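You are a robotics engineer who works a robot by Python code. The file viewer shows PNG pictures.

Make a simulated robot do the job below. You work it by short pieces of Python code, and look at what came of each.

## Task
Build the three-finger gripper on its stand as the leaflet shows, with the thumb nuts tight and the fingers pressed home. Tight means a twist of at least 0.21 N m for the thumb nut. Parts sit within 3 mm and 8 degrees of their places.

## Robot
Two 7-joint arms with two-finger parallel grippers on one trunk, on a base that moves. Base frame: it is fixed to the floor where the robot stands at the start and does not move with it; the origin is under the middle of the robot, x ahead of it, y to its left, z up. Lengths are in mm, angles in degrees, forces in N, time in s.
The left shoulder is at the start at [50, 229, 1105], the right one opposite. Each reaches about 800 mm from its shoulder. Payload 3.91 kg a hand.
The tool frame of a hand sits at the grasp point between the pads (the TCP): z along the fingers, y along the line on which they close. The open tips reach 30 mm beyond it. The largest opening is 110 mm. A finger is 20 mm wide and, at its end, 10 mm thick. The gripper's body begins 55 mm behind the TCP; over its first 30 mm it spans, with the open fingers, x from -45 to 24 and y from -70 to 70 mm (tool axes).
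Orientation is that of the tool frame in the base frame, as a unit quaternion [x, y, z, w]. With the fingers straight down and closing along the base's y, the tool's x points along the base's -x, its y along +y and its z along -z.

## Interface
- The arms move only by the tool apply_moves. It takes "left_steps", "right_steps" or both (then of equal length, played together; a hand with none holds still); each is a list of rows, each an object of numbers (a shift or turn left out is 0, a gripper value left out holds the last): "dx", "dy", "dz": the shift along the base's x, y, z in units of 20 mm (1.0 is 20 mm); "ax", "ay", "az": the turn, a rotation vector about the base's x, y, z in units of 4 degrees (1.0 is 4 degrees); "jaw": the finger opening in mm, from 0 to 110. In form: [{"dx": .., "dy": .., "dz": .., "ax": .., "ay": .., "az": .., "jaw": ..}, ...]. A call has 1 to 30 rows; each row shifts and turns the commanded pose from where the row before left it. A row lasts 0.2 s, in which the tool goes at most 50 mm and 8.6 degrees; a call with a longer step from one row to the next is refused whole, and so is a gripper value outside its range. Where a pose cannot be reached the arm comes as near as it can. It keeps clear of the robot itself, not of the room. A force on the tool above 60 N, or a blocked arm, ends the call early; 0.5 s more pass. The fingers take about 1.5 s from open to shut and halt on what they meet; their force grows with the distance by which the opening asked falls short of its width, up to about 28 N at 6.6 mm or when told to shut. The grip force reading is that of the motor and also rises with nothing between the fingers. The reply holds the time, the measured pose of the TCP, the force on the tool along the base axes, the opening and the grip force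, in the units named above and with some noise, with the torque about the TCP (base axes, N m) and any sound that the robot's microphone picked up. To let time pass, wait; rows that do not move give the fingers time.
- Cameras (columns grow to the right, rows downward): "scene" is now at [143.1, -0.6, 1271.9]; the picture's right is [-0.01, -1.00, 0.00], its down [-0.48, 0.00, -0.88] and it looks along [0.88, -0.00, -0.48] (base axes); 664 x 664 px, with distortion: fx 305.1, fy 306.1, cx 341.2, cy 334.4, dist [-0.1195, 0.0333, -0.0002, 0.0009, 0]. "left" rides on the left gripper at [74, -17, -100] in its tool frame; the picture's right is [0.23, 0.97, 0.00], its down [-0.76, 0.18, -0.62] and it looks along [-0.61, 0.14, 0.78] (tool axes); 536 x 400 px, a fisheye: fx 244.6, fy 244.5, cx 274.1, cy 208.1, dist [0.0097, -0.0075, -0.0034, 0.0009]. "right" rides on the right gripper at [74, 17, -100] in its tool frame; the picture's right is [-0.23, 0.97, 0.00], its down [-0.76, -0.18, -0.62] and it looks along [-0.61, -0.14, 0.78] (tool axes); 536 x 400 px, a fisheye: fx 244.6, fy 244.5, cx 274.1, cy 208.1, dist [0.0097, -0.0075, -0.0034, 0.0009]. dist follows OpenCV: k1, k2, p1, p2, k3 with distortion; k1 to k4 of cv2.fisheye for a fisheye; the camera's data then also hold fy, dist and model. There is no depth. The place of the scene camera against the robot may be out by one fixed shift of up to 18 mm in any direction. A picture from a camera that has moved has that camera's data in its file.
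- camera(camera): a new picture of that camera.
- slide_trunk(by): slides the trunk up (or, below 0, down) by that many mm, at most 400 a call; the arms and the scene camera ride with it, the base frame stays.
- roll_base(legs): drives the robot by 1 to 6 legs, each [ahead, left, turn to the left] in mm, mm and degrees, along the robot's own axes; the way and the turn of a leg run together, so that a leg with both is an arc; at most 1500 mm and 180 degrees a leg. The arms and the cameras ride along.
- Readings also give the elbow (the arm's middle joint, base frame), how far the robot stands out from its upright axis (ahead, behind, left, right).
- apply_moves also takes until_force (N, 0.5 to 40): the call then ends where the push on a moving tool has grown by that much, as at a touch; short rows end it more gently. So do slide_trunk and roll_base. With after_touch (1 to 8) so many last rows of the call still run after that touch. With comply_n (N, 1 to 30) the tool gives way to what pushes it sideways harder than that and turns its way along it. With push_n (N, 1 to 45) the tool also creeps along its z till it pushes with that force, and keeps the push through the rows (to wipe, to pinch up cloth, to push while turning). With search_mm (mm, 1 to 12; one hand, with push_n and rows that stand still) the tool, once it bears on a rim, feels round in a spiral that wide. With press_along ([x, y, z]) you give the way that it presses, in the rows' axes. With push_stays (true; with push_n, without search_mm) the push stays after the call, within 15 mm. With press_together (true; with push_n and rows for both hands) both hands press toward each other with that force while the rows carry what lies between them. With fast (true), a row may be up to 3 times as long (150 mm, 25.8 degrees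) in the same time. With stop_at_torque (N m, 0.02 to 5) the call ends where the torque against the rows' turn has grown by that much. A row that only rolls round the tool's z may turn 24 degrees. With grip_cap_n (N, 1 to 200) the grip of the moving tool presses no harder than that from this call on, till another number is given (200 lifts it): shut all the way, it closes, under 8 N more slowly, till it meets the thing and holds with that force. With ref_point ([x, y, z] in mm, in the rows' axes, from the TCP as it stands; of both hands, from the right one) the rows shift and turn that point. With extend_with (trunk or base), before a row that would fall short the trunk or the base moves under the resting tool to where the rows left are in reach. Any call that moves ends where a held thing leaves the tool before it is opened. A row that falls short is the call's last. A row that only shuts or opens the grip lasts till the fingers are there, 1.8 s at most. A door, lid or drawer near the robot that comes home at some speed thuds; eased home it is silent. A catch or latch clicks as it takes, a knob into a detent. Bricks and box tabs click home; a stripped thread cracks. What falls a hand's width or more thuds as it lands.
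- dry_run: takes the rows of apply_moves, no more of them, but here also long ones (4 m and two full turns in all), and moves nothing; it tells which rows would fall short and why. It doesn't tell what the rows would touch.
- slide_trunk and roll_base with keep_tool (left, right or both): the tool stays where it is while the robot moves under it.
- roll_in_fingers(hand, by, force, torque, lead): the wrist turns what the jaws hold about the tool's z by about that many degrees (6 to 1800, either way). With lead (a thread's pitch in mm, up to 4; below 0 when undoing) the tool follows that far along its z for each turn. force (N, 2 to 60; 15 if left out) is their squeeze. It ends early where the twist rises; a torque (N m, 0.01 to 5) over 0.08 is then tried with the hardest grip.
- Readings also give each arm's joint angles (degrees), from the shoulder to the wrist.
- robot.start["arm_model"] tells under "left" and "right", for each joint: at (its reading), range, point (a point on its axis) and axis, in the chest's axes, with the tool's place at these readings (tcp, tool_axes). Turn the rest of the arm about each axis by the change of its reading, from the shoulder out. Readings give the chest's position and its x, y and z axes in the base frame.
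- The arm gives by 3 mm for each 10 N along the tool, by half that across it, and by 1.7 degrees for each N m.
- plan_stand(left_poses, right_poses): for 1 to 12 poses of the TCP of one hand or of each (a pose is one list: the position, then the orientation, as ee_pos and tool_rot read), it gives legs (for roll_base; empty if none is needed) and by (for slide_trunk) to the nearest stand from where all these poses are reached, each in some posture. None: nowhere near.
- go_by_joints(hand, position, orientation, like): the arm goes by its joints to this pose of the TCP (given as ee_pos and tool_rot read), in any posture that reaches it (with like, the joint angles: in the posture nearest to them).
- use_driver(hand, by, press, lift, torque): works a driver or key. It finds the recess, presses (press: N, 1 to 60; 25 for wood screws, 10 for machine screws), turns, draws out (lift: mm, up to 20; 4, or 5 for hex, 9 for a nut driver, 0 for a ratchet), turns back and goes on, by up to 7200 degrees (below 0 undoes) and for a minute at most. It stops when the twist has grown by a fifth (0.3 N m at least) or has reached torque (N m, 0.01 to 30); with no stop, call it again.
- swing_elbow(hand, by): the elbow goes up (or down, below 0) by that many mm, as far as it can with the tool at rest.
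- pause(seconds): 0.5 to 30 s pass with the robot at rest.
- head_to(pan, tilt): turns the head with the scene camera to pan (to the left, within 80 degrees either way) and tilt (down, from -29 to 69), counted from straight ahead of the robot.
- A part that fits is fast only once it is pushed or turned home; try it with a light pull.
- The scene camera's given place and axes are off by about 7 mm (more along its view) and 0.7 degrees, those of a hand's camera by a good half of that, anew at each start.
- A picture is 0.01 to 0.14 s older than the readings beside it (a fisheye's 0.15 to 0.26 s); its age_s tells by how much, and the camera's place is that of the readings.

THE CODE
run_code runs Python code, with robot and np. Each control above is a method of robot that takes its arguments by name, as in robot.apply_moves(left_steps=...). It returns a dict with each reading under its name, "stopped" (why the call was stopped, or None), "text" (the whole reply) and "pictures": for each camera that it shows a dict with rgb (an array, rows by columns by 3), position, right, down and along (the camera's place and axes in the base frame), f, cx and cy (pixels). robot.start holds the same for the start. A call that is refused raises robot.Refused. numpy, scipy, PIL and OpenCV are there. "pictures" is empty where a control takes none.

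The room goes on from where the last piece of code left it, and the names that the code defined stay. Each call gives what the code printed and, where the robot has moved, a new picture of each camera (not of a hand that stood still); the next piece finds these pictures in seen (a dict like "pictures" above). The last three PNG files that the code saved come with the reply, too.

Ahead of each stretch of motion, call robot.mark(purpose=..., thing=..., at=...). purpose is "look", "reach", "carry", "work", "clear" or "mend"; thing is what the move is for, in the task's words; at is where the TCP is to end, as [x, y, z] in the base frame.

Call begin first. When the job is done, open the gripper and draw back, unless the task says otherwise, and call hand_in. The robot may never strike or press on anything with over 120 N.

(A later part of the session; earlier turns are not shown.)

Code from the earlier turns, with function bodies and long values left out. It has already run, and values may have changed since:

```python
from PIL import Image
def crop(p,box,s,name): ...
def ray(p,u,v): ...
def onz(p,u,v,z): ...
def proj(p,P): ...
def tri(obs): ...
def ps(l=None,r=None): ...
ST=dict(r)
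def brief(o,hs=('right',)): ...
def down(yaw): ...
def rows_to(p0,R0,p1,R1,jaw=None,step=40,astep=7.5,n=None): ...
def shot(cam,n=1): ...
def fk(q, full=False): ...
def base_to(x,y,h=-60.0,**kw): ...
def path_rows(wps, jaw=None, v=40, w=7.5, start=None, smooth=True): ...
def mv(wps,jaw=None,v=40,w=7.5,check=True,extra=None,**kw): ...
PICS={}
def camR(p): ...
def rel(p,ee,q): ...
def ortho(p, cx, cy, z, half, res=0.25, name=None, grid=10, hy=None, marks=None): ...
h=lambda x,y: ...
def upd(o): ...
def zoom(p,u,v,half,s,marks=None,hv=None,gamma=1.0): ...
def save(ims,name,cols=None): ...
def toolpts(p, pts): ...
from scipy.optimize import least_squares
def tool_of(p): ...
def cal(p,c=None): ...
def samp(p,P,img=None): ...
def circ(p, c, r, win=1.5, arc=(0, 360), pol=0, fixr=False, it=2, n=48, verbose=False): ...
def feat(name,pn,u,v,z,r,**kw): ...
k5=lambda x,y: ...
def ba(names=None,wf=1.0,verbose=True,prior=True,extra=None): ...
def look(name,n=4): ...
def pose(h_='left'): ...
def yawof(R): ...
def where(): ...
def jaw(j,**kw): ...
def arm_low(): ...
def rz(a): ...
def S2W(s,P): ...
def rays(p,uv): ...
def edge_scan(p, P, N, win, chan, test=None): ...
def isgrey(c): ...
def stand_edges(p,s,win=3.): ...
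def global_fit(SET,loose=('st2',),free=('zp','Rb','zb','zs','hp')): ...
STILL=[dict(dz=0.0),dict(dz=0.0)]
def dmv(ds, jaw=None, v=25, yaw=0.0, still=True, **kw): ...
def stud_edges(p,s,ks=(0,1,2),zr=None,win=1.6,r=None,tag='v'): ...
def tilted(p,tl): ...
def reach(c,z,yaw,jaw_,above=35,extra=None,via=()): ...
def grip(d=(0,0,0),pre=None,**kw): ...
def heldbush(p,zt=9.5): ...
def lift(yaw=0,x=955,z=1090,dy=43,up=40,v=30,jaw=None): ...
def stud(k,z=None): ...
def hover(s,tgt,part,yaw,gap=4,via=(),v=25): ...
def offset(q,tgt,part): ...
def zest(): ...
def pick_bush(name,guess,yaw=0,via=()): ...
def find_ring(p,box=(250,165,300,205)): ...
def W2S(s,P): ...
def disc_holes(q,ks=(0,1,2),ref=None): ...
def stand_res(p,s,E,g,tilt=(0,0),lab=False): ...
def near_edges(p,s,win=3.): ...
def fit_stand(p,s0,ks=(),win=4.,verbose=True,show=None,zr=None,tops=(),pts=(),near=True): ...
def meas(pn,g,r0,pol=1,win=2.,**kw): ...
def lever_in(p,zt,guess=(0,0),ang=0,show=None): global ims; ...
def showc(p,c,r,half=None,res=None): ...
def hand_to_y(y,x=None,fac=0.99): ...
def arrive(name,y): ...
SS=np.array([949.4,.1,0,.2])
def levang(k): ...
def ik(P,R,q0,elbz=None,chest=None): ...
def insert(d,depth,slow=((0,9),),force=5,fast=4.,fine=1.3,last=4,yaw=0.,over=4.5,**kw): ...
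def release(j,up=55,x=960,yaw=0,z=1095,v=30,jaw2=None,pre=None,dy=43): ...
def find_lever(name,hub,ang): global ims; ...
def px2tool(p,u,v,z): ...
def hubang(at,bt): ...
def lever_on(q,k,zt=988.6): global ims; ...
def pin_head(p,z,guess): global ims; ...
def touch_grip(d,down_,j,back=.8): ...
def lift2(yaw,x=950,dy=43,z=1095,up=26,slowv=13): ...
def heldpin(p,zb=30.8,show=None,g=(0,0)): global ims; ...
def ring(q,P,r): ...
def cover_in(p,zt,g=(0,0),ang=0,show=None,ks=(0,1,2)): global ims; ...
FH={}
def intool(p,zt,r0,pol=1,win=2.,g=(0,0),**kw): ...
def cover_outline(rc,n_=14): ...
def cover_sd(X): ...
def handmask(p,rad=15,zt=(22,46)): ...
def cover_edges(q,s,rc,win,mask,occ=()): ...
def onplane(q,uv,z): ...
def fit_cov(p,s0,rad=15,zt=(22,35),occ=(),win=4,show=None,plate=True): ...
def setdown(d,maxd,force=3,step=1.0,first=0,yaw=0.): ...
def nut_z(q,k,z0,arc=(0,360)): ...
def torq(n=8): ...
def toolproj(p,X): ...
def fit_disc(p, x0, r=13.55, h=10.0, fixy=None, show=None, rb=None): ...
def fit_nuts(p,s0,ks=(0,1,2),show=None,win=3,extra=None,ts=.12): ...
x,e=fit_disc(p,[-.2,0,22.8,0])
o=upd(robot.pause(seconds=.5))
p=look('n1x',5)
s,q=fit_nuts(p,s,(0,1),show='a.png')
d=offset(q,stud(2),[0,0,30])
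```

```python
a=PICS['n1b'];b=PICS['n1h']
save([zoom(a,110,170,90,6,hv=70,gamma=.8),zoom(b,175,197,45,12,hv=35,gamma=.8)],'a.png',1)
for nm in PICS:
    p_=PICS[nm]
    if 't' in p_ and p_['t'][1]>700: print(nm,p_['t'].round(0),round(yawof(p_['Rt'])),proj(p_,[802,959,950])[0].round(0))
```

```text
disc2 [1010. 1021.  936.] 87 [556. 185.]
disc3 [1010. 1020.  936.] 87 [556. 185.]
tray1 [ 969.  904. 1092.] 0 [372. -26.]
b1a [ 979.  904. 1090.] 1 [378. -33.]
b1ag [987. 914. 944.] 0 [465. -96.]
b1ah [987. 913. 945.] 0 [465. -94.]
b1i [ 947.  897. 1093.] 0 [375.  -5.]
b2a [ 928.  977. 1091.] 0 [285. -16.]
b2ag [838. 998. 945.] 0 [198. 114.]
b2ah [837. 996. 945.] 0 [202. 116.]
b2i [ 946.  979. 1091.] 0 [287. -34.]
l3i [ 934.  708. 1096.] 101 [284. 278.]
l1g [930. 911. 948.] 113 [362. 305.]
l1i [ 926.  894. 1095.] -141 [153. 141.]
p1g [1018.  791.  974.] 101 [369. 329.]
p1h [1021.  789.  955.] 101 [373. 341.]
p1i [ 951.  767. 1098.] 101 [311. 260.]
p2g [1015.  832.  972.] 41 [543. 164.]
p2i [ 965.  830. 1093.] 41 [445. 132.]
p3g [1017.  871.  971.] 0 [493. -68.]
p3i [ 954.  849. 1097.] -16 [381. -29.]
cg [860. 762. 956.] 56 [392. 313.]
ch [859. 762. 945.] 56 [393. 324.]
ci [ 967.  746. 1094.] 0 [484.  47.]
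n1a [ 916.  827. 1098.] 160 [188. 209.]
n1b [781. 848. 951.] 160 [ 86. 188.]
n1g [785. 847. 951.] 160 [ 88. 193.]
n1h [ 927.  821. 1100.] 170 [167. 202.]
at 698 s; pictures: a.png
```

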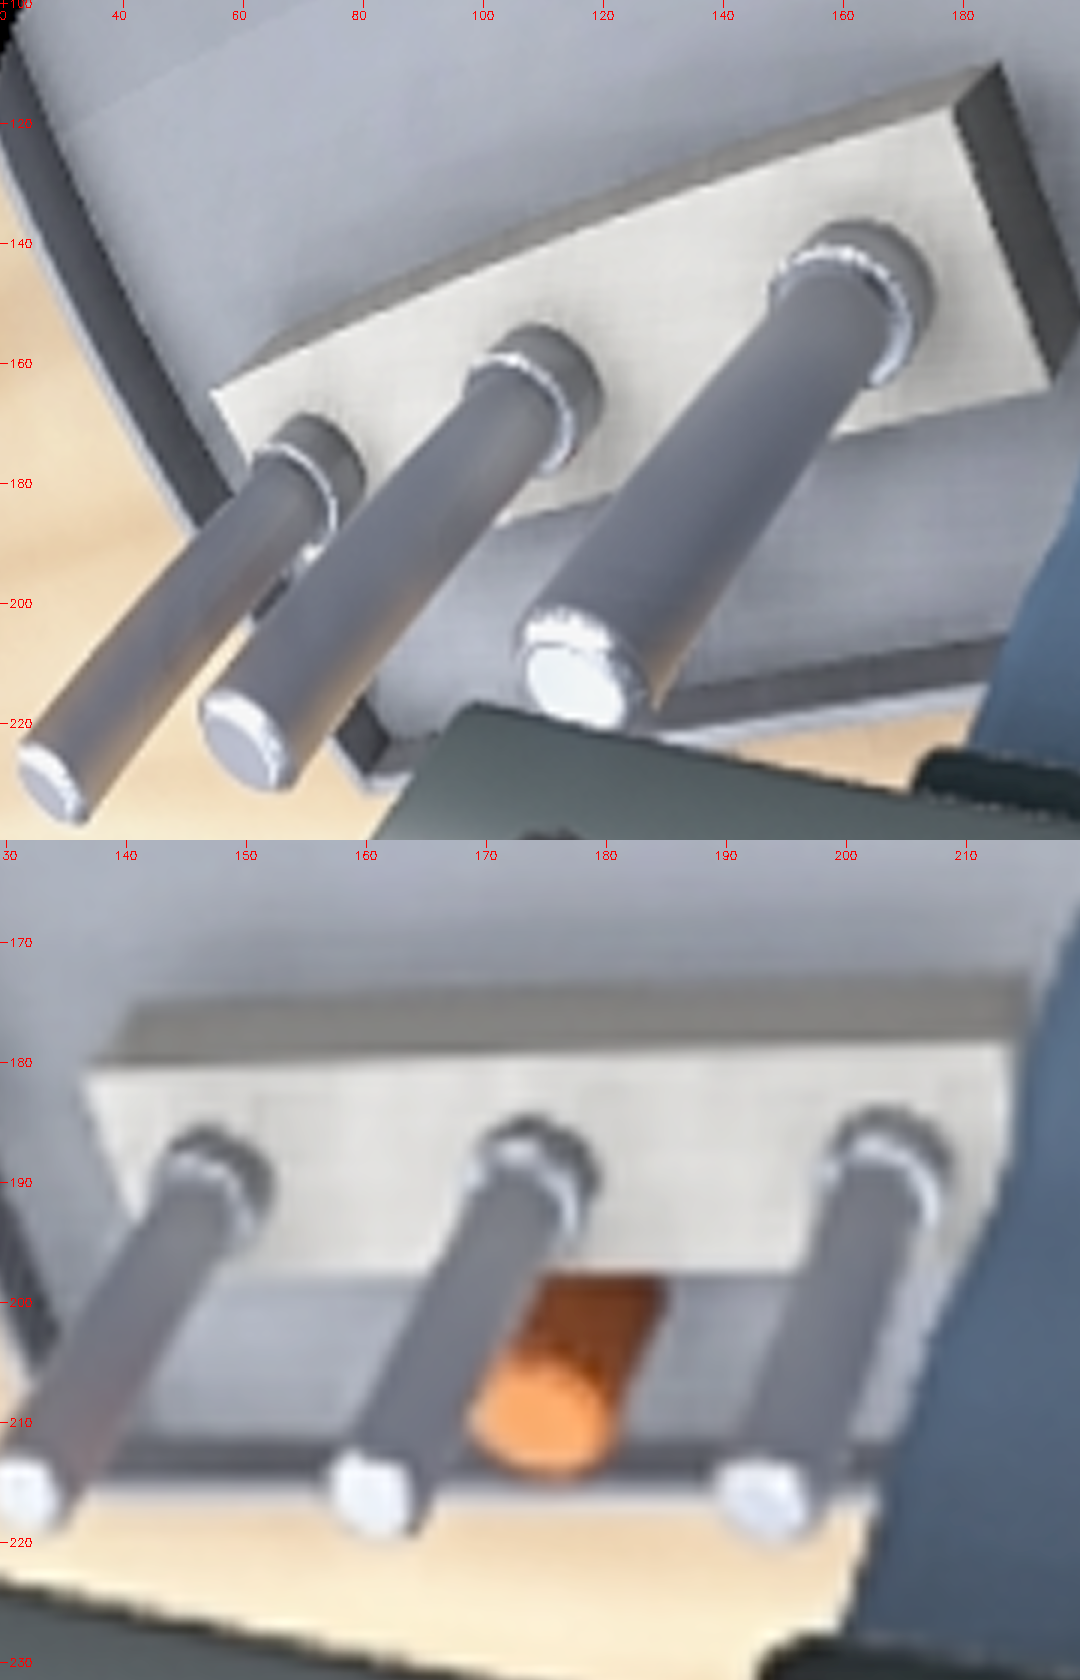

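```python
for ua,ub in (((115.2,214.0),(193.2,216.2)),((60.3,224.2),(160.2,216)),((27.2,230.5),(131.3,216.3))):
    print(tri([(a,*ua),(b,*ub)]))
print('rack corner',tri([(a,178.2,117.2),(b,213.7,178.3)]),tri([(a,54.7,164.5),(b,136.3,180.5)]), onz(a,186,110,905.2),onz(a,178.2,117.2,921))
def cylmarks(p,c,r,z): return proj(p,[[c[0]+r*np.cos(t),c[1]+r*np.sin(t),z] for t in np.arange(0,6.28,.2)])
c=onz(a,115.2,214,982);print(c)
mk=np.concatenate([cylmarks(a,c,6,980.5),cylmarks(a,c,4.5,982),cylmarks(a,c,8,921),cylmarks(a,c,8,928),cylmarks(a,c,6,928)])
Image.fromarray(zoom(a,140,175,50,12,mk,hv=55,gamma=.8)).save('a.png')
# tips
n=PICS['n1a'];print('tip A',tri([(n,273.3,67.7),(b,275,78.3)]))
Image.fromarray(zoom(b,330,45,80,8,hv=45)).save('b.png')
```

```text
(array([803.15, 913.01, 979.83]), [array([ 0.3, -2.9]), array([-0.2,  1. ])])
(array([801.26, 958.28, 979.78]), [array([ 0. , -1.9]), array([-0.1,  0.8])])
(array([ 800.08, 1002.14,  980.98]), [array([-0. , -0.6]), array([-0. ,  0.3])])
rack corner (array([819.25, 897.61, 916.52]), [array([ 0.8, -0.8]), array([-0.4,  0.3])]) (array([ 814.75, 1020.04,  917.71]), [array([ 0.3, -0.9]), array([-0.2,  0.5])]) [819.56 896.87 905.2 ] [820.01 896.26 921.  ]
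[803.21 911.79 982.  ]
tip A (array([957.69, 820.99, 935.49]), [array([ 0.6, -0.7]), array([-0.7,  0.6])])
at 698 s; pictures: a.png, b.png
```

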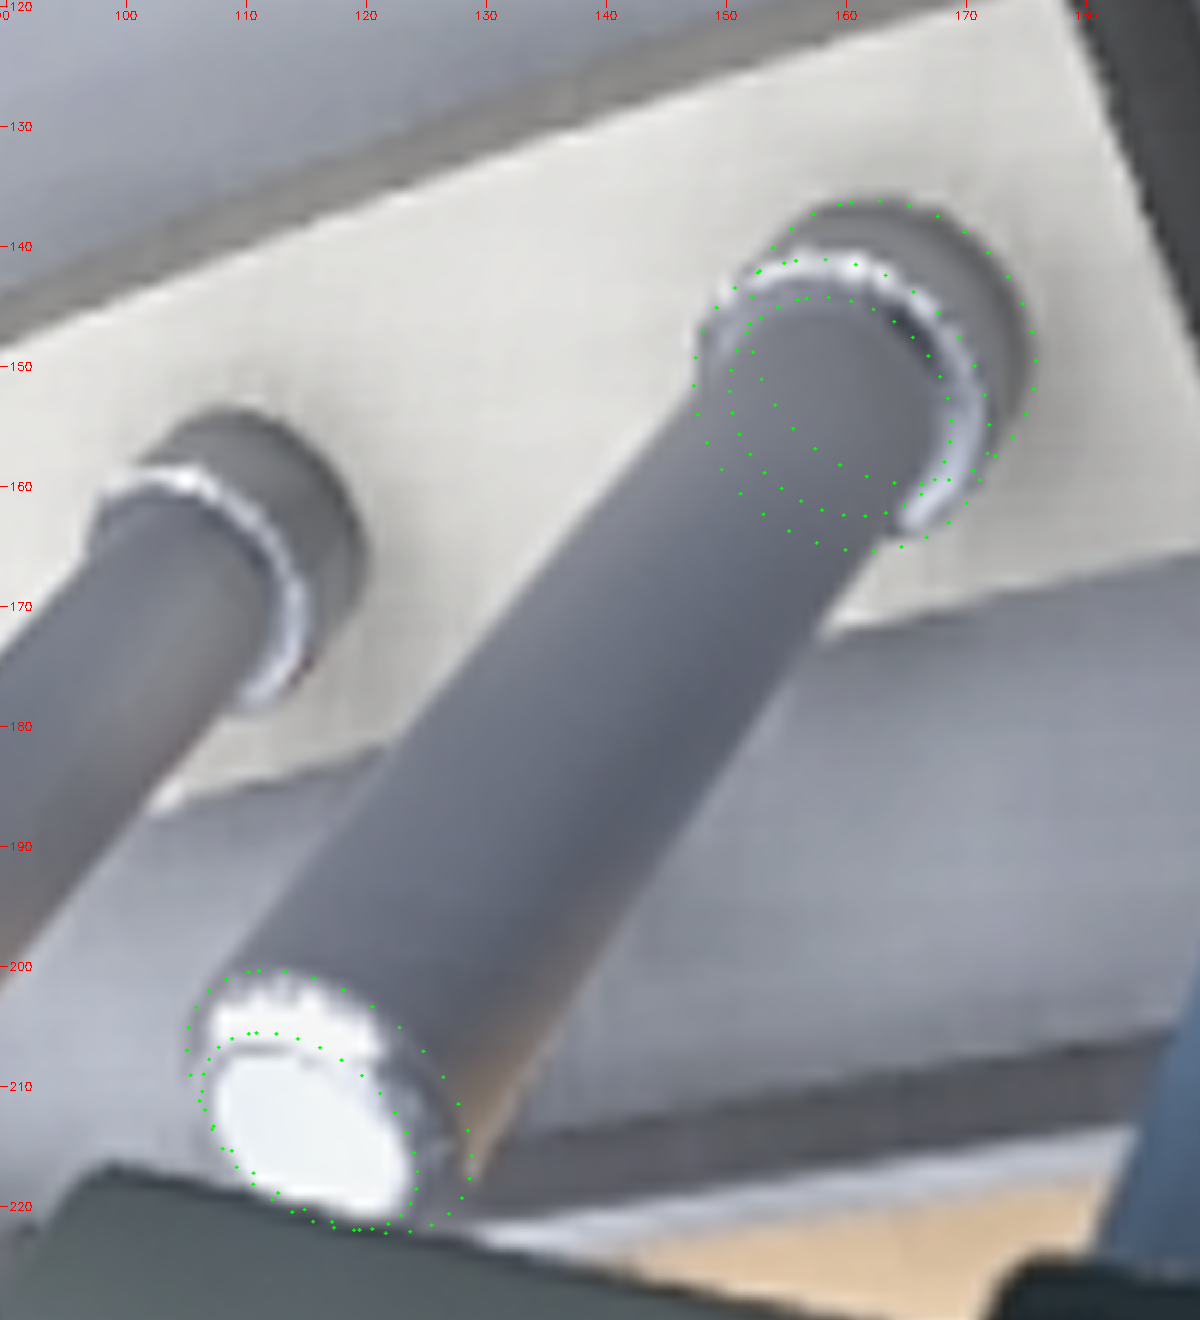

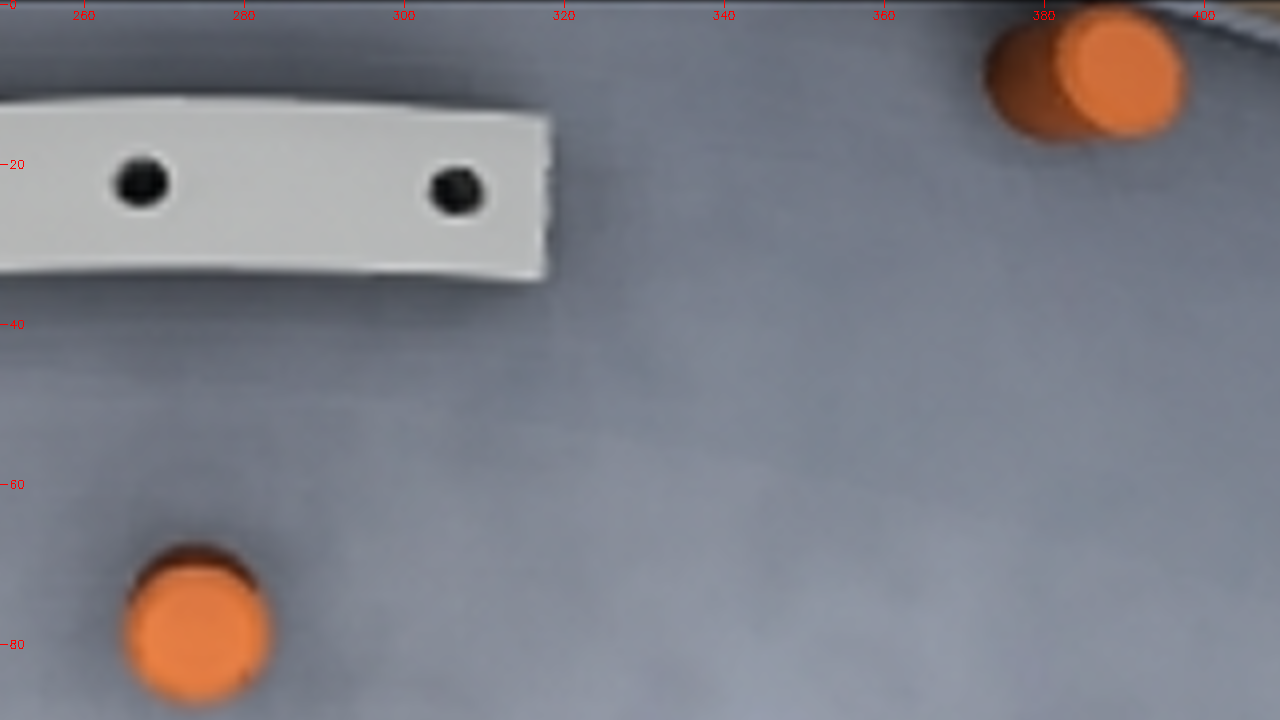

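```python
robot.mark(purpose='clear',thing='thumb nut',at=[930,-10,1100])
t,R=pose();bx,by,bh=ST['robot x, y, heading']
mv([(t+[0,0,18],None),([929,by+40,1100],down(92))],v=30)
robot.mark(purpose='reach',thing='steel finger',at=[803,912,960])
hand_to_y(895,x=208)
robot.pause(seconds=.5)
p=look('f1a',5)
Image.fromarray(zoom(p,350,180,120,5,hv=90,marks=np.concatenate([cylmarks(p,[803.2,912.3],6,981),cylmarks(p,[803.2,912.3],8,921)]))).save('a.png')
```

```text
t 698.6 stopped None base [226.2, -53.7, -58.9]
 left pos [927.6, -12.8, 1100.7] z-axis [-0.01 -0.   -1.  ] yaw 91.8 F [0.2, 0.0, -0.6] T [0.02, 0.01, -0.02] open 41.3 grip 0.0
  joints [12.7, 107.2, -30.9, 83.7, -70.3, 75.2, -44.5] elbow [705.3, 174.5, 1362.1]
  > left joints allow a turn about the tool's z of: [130.0, -260.0]
  arm centre line to leaflet top edge 179 shoulder [ 450.41   22.58 1276.77] elbow [ 706.56  177.24 1360.35] wrist [ 930.22  -10.92 1289.75]
t 703.6 stopped None base [218.6, 842.7, -59.2]
 left pos [920.3, 882.1, 1100.5] z-axis [-0.01 -0.   -1.  ] yaw 92.1 F [-0.2, 0.7, -0.6] T [0.01, -0.01, 0.01] open 41.3 grip 0.1
  joints [12.6, 107.1, -30.7, 83.5, -70.4, 75.3, -44.5] elbow [696.3, 1068.8, 1358.8]
at 704 s; pictures: scene, right, left, a.png
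```

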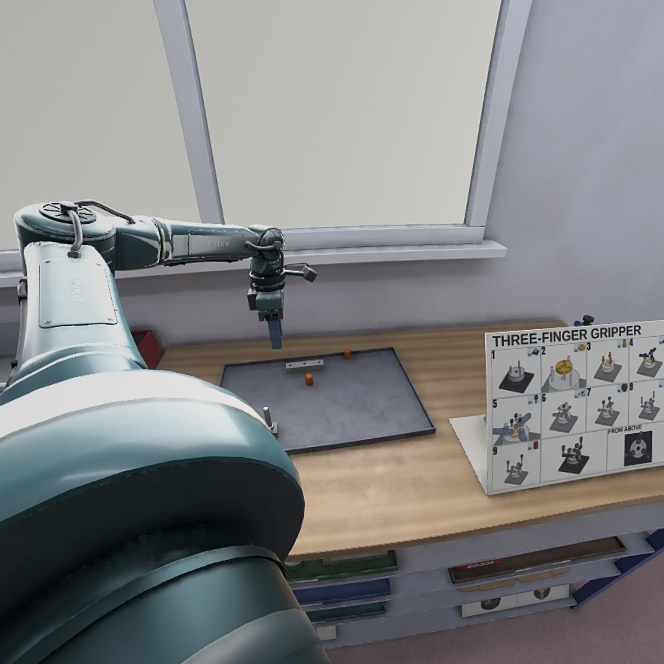

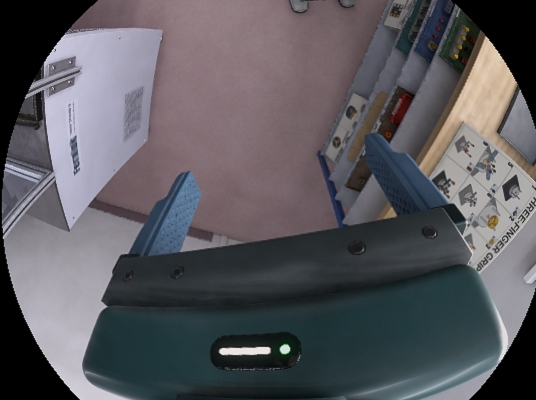

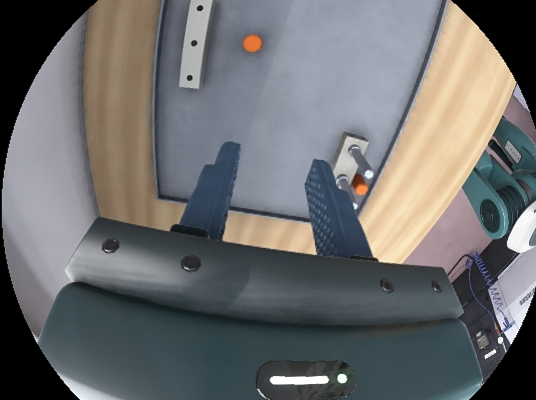

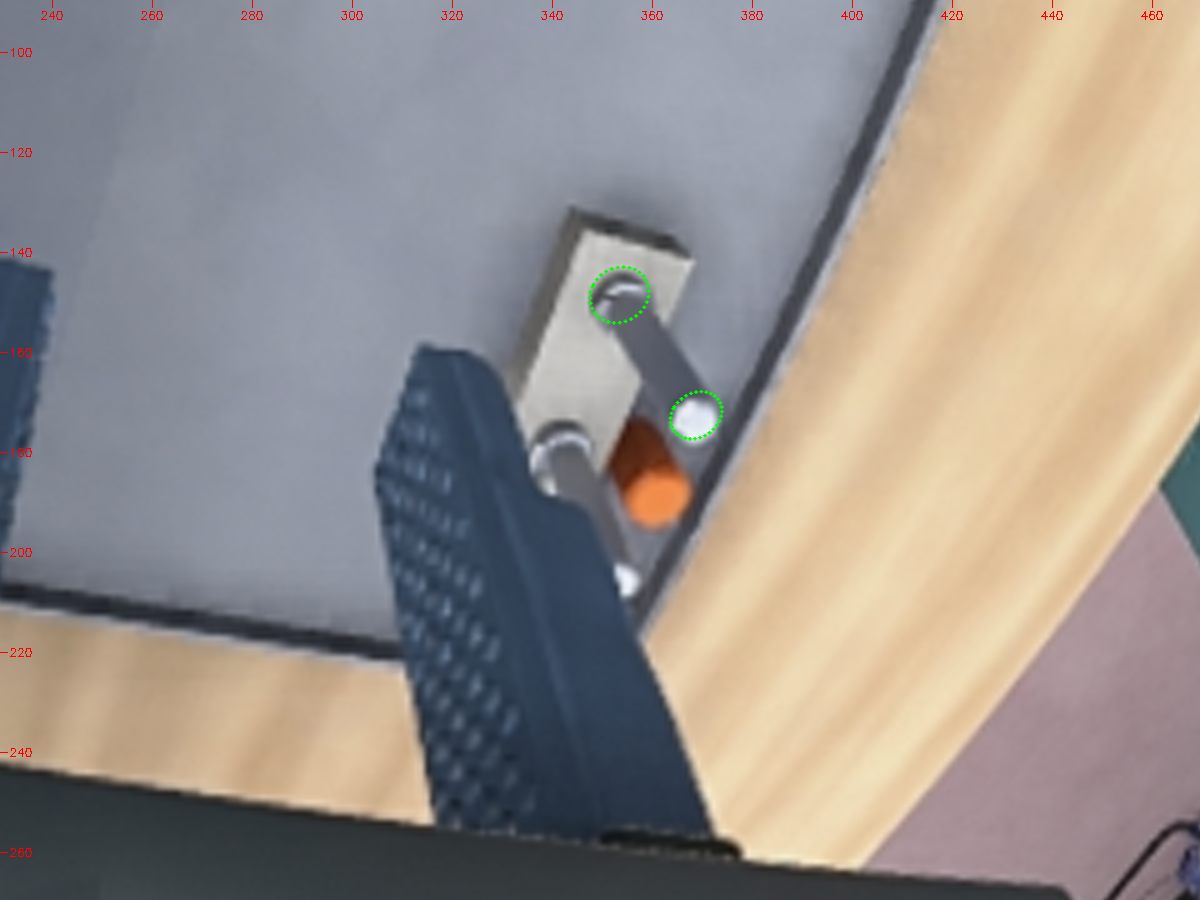

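```python
c=onz(p,368.6,173.3,982);print(c)
F1=np.array([803.6,912.7])
mv([([812,910,1045],down(90)),([*F1,1018],None),([*F1,985],None),([*F1,963],None)],jaw=30,v=28,extra=STILL)
p=look('f1b',6)
Image.fromarray(zoom(p,274,190,70,8,hv=70,marks=np.concatenate([cylmarks(p,F1,4.3,982),cylmarks(p,F1,8,921),cylmarks(p,F1,8,928)]))).save('a.png')
print(p['t'])
```

```text
[803.62 912.71 982.  ]
t 706.3 stopped None base [218.6, 843.0, -59.2]
 left pos [804.2, 909.5, 961.8] z-axis [-0.  0. -1.] yaw 90.0 F [0.7, -0.6, -0.1] T [0.0, 0.04, 0.0] open 30.4 grip 0.0
  joints [14.1, 111.1, -59.8, 109.7, -80.7, 42.4, -29.2] elbow [686.4, 1077.0, 1372.4]
  > left joints allow a turn about the tool's z of: [140.0, -300.0]
[802.72 910.08 961.81]
at 706 s; pictures: scene, left, a.png
```

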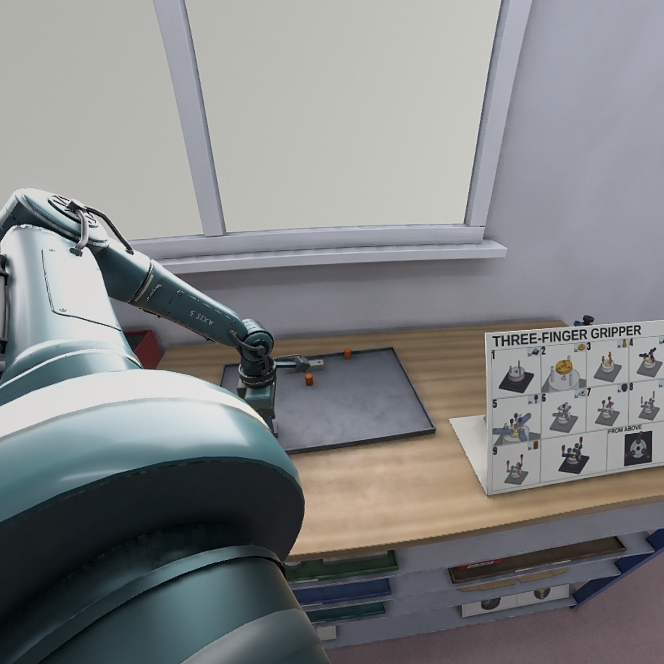

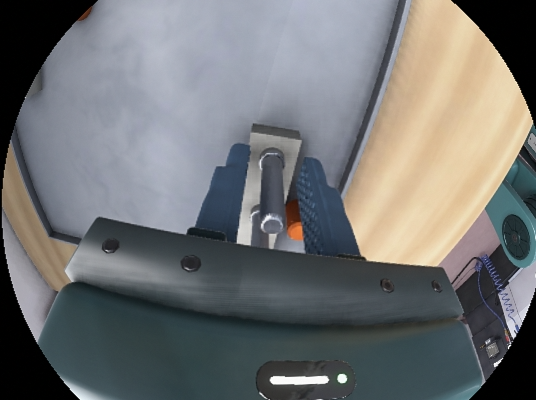

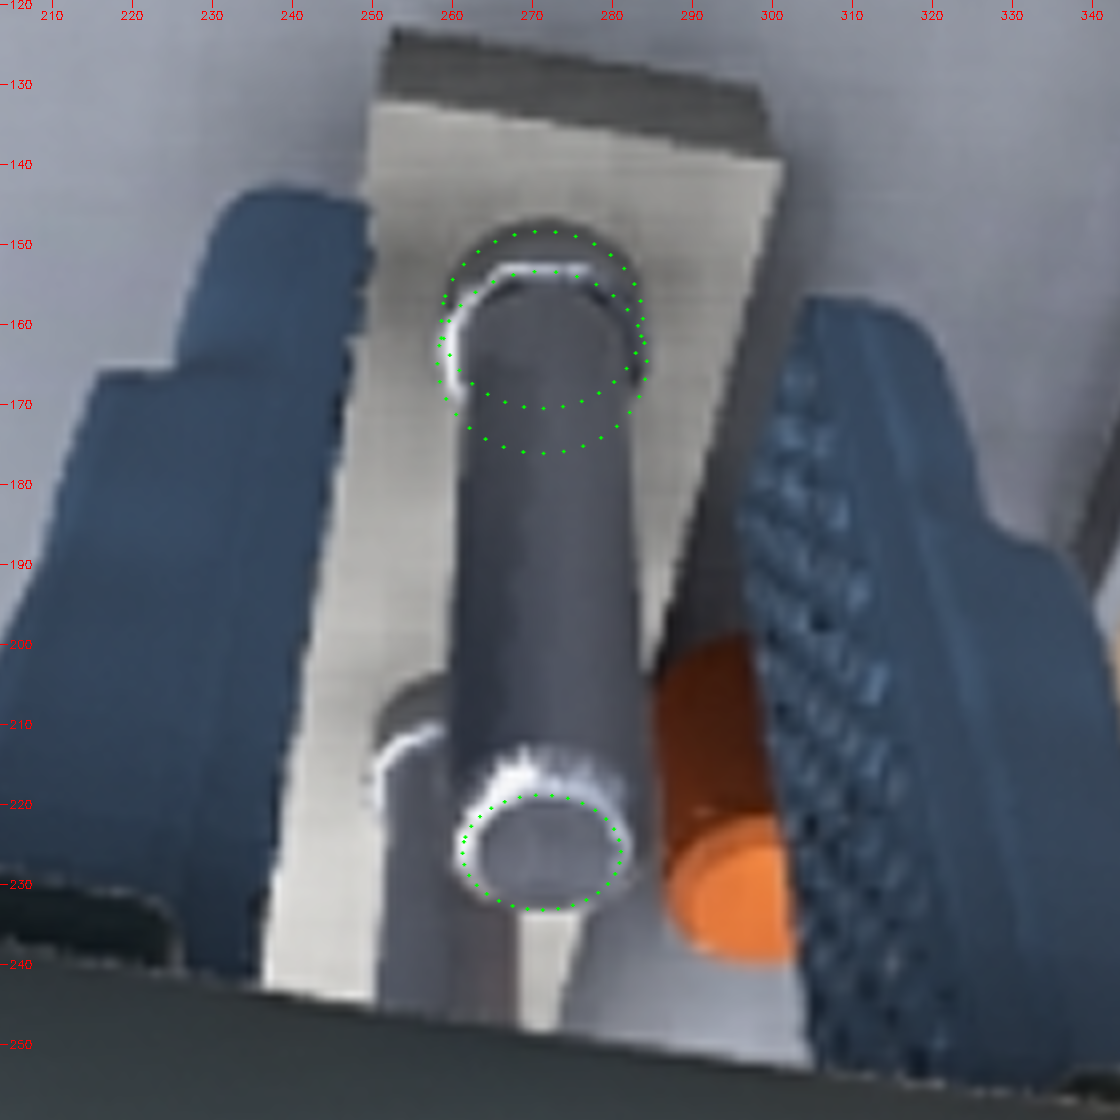

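```python
grip([0.85,2.4,-2.3],pre=20)
robot.pause(seconds=.5)
p0=look('f1g',4)
robot.mark(purpose='carry',thing='steel finger',at=[899,-58,1040])
def pull_rod(yaw,x,dy,z=1115):
    t,R=pose();bx,by,bh=ST['robot x, y, heading']
    r1=[dict(dz=.2),dict(dz=.4),dict(dz=.55),dict(dz=.65)]
    r2=path_rows([(t+[14,0,70],None),([x,by+dy,z],down(yaw))],v=30,start=(t+[0,0,36],R))
    tx=robot.dry_run(left_steps=r1+r2)['text'];assert tx.startswith('every row'),tx
    o=upd(robot.apply_moves(left_steps=r1+r2+STILL));brief(o,('left',))
    assert o['stopped'] is None and ST['left_opening']>8
pull_rod(60,915,35)
p=look('f1h',6)
save([zoom(p0,274,185,40,9,hv=60,gamma=.8),zoom(p,274,185,40,9,hv=60,gamma=.8)],'a.png')
```

```text
t 707.0 stopped None base [218.6, 843.0, -59.2]
 left pos [805.2, 913.7, 960.3] z-axis [-0.  0. -1.] yaw 90.2 F [0.2, 0.9, 0.7] T [0.01, 0.01, 0.02] open 11.1 grip 28.0
  joints [14.1, 111.0, -60.4, 109.2, -80.4, 41.9, -29.9] elbow [686.4, 1077.0, 1372.4]
  > left joints allow a turn about the tool's z of: [140.0, -310.0]
t 710.2 stopped None base [218.6, 843.0, -59.2]
 left pos [917.2, 876.9, 1115.0] z-axis [ 0.01 -0.   -1.  ] yaw 59.6 F [0.5, -0.7, 0.0] T [0.0, -0.02, -0.03] open 11.1 grip 27.9
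  joints [16.5, 106.6, -30.3, 84.8, -72.8, 78.5, -74.8] elbow [693.0, 1075.6, 1355.0]
  > left joints allow a turn about the tool's z of: [90.0, -290.0]
at 710 s; pictures: scene, left, a.png
```

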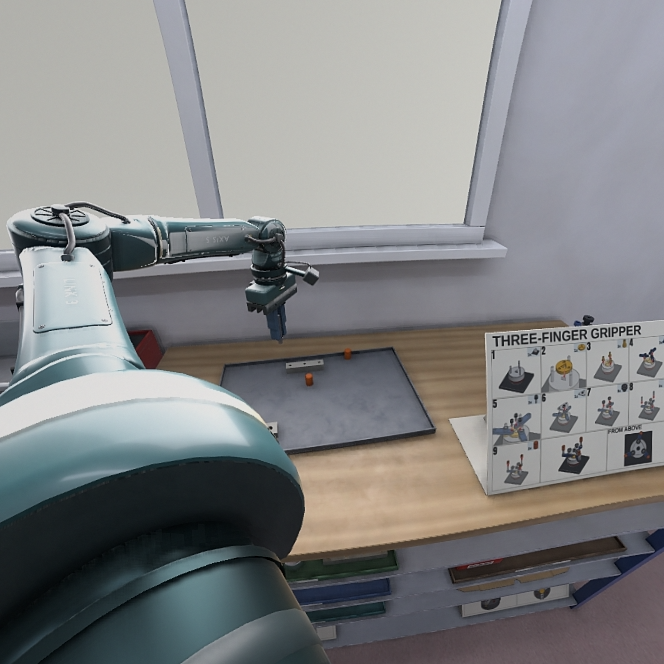

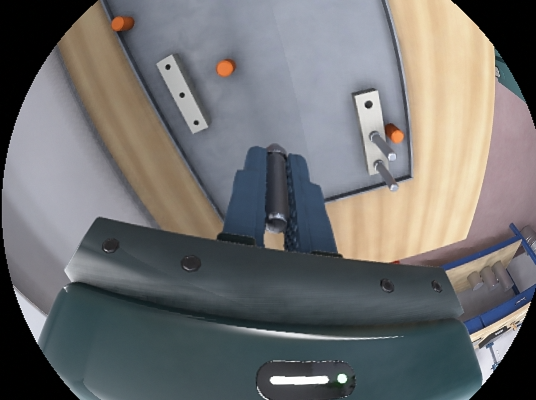

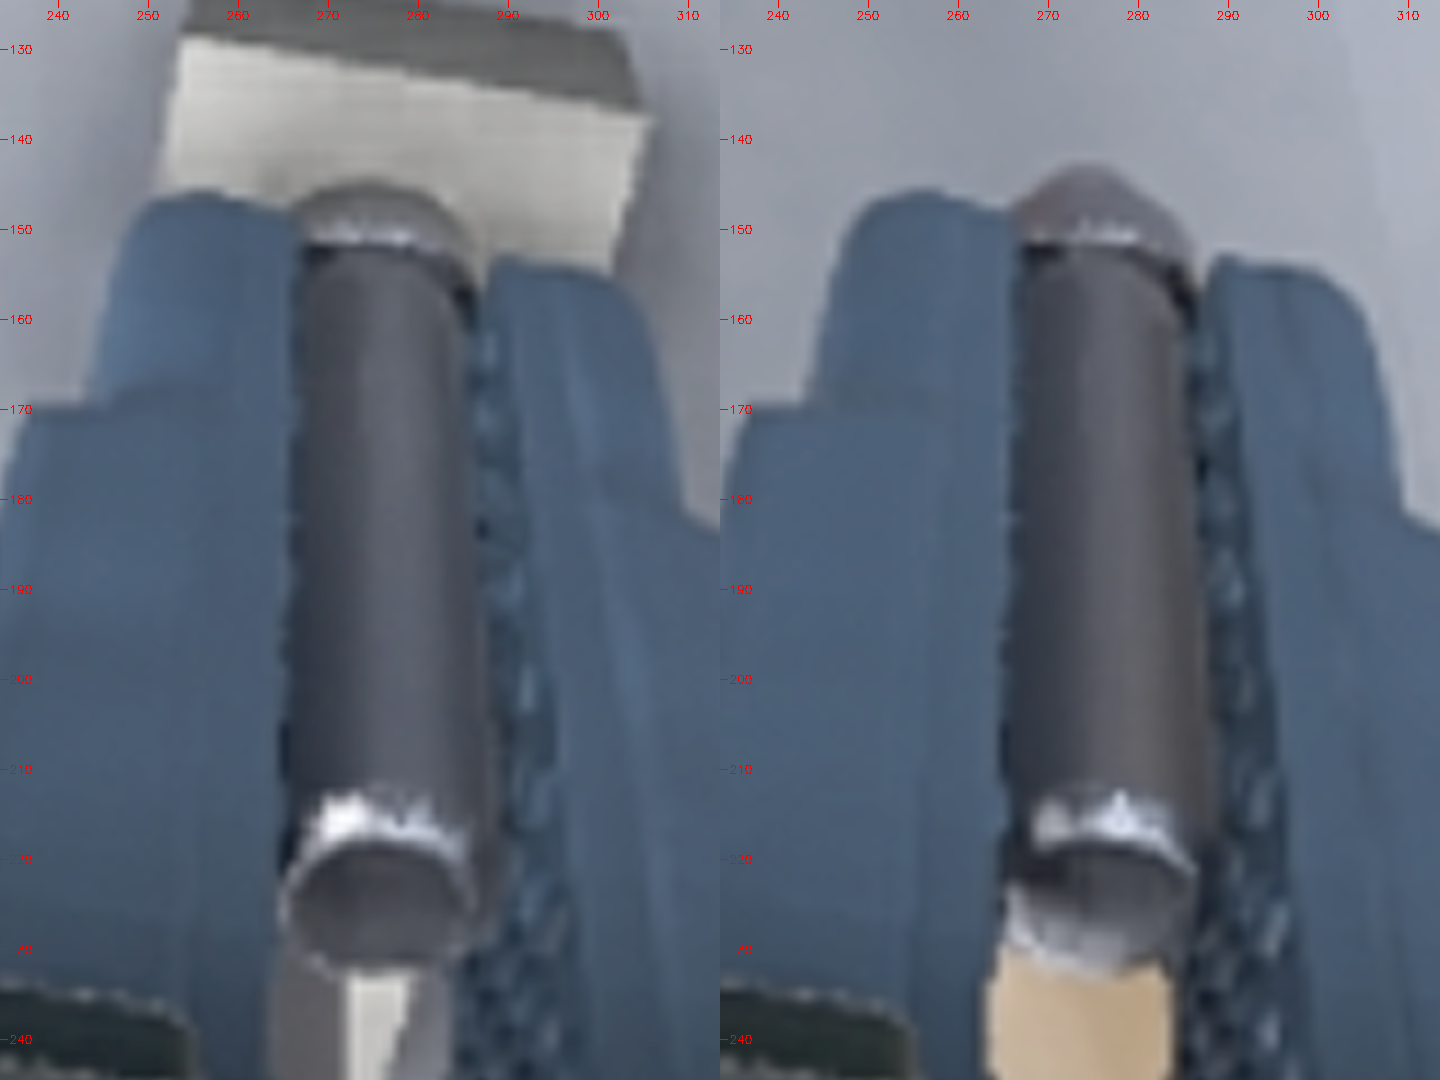

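```python
def tcirc(p,x,y,z,r,a0=0,a1=6.28): return toolproj(p,[[x+r*np.cos(t),y+r*np.sin(t),z] for t in np.arange(a0,a1,.2)])
def rod_pose(p,utop,vtop,vcb,L=61.5):
    # top centre pixel and the row of the collar's lower front edge -> x, z of the top for a rod along the tool's z
    f=lambda x:[*(toolproj(p,[x[0],x[1],x[2]])[0]-[utop,vtop]),tcirc(p,x[0],x[1],x[2]+L,8,-1.2,1.2)[:,1].min()-vcb]
    x=least_squares(f,[0,0,-22]).x;return x
pb=PICS['f1b']
for L in (60,61,62,63): print(L,rod_pose(p0,275.7,225.3,144.8,L),rod_pose(pb,271.6,226.0,146.8,L))
x=rod_pose(p0,275.7,225.3,144.8,62)
for r_ in (4,4.5,5):
    print(r_,[(l,round(tcirc(p,x[0],x[1],x[2]+62+l,r_,-1.2,1.2)[:,1].min(),1)) for l in (8,10,12,14,16)])
ims=[];meas(p,onz(p,368.5,104.5,920.5),5,pol=1,win=2)
mk=np.concatenate([tcirc(p,x[0],x[1],x[2],4.4),tcirc(p,x[0],x[1],x[2]+54,8,-1.2,1.2),tcirc(p,x[0],x[1],x[2]+62,8,-1.2,1.2),tcirc(p,x[0],x[1],x[2]+72,5,-1.2,1.2)])
save([zoom(p,274,185,40,9,mk,hv=60,gamma=.8),ims[0]],'a.png')
print(p0['t'],pb['t'])
```

```text
60 [  2.93  -0.17 -25.21] [  0.43  -1.32 -23.31]
61 [  2.08   0.04 -24.28] [ -0.46  -1.13 -22.35]
62 [  1.23   0.25 -23.35] [ -1.34  -0.94 -21.39]
63 [  0.38   0.45 -22.42] [ -2.23  -0.75 -20.43]
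4 [(8, np.float64(145.3)), (10, np.float64(144.1)), (12, np.float64(142.8)), (14, np.float64(141.6)), (16, np.float64(140.4))]
4.5 [(8, np.float64(144.6)), (10, np.float64(143.4)), (12, np.float64(142.1)), (14, np.float64(140.9)), (16, np.float64(139.8))]
5 [(8, np.float64(143.9)), (10, np.float64(142.7)), (12, np.float64(141.4)), (14, np.float64(140.2)), (16, np.float64(139.1))]
   [804.54 913.11 920.5 ] r 5.21 e 0.14 n 48
[804.28 914.38 960.85] [802.72 910.08 961.81]
at 710 s; pictures: a.png
```

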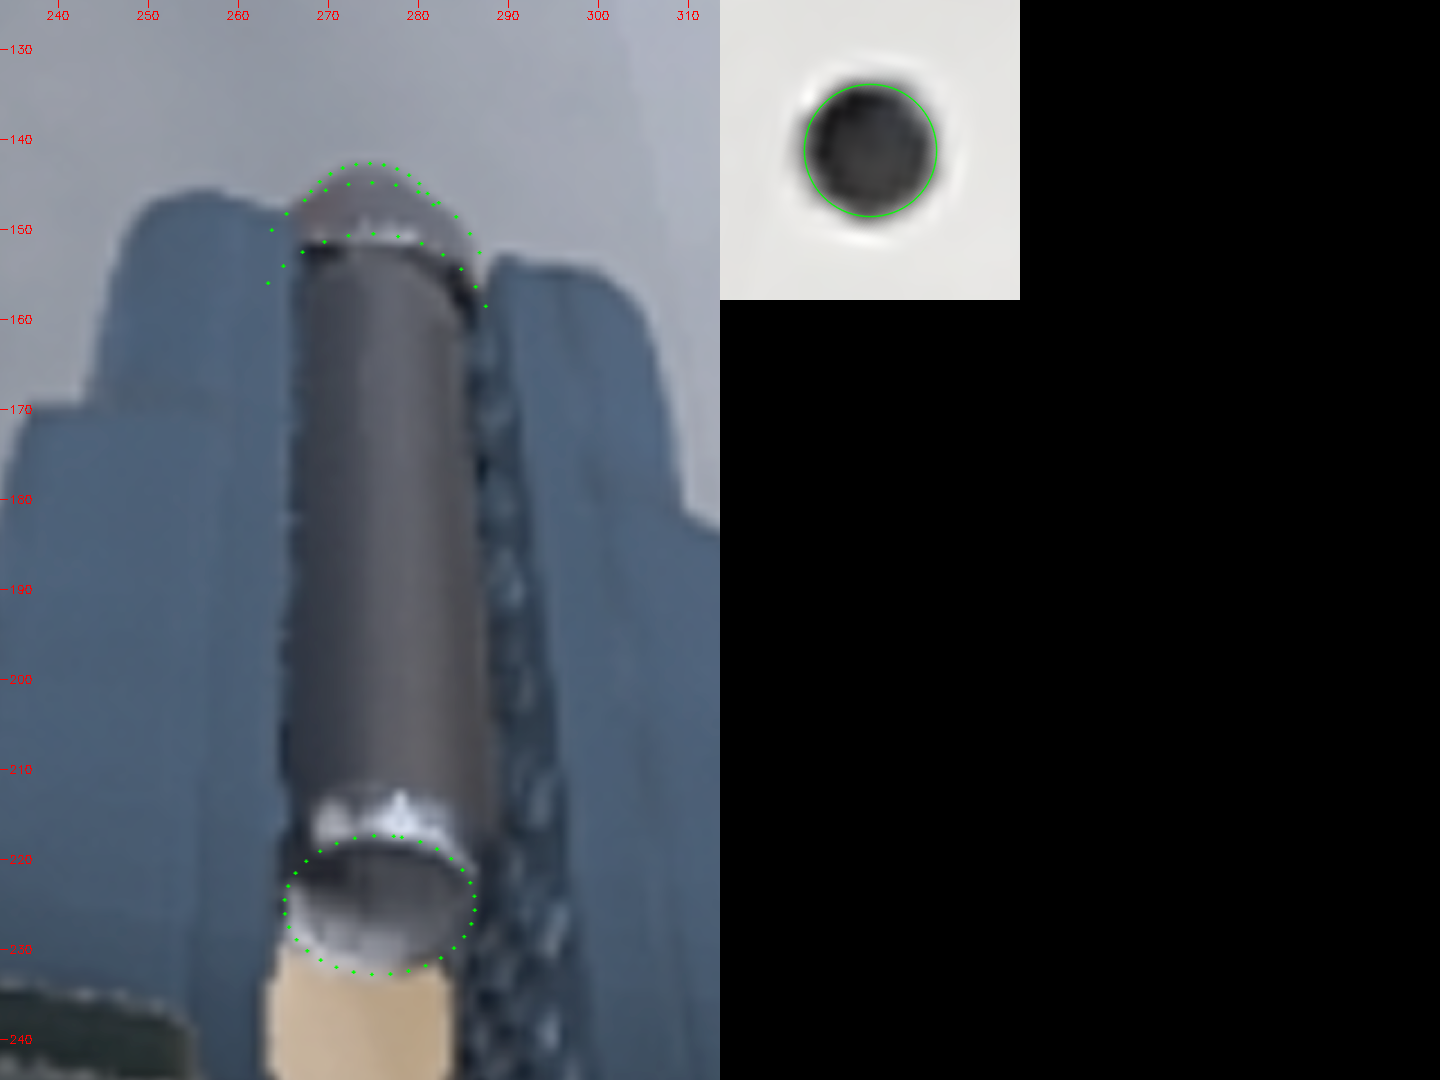

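```python
PART=np.array([1.3,0.1,49.3])
hand_to_y(-55,x=212)
robot.pause(seconds=.5)
p=look('f1s',6)
s,q=fit_nuts(p,SS,(0,1,2),win=4,show='a.png')
ims=[]
def holes(q,ks=(0,1,2),win=2.):
    out={}
    for k in ks:
        c=meas(q,S2W(q['s'],[*FH[k][:2],988.4])[0],5.7,pol=0,win=win);v=W2S(q['s'],c)[0];dv=v-stud(k,988.4)
        print('   hole',k,v,'arm %.1f angle %.1f'%(np.hypot(*dv[:2]),(np.degrees(np.arctan2(dv[1],dv[0]))-120*k+180)%360-180));out[k]=v
    return out
hh=holes(q);ims.append(zoom(p,274,185,25,6,hv=50,gamma=.8));save(ims,'b.png')
```

```text
arm centre line to leaflet top edge 180 shoulder [ 440.89  915.15 1276.9 ] elbow [ 695.11 1074.57 1357.43] wrist [ 916.06  877.33 1305.5 ]
t 715.3 stopped None base [220.8, -80.2, -59.1]
 left pos [917.6, -45.4, 1115.2] z-axis [ 0.01 -0.   -1.  ] yaw 59.6 F [-0.4, 0.0, -0.5] T [-0.02, 0.01, 0.02] open 11.1 grip 27.7
  joints [16.6, 106.6, -30.4, 84.8, -72.8, 78.5, -74.7] elbow [696.0, 153.9, 1355.0]
  stand [949.52  -1.08  -1.49   0.16] sd [0.47 0.63 0.36 0.13] tilt [-0.15  0.02] nuts [0] res [-0.02 -0.07] {'p0': 28, 'p1': 10, 'p2': 50, 'n3': 32}
   [1025.34  -14.97  986.91] r 5.23 e 0.10 n 47
   hole 0 [ 75.78 -14.11 988.4 ] arm 42.2 angle -19.5
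   [923.95  70.98 986.91] r 6.12 e 0.13 n 21
   hole 1 [-25.36  72.14 988.4 ] arm 41.6 angle -19.8
   [897.72 -58.07 986.91] r 5.78 e 0.16 n 48
   hole 2 [-51.96 -56.84 988.4 ] arm 42.6 angle -22.9
at 716 s; pictures: scene, right, left, a.png, b.png
```

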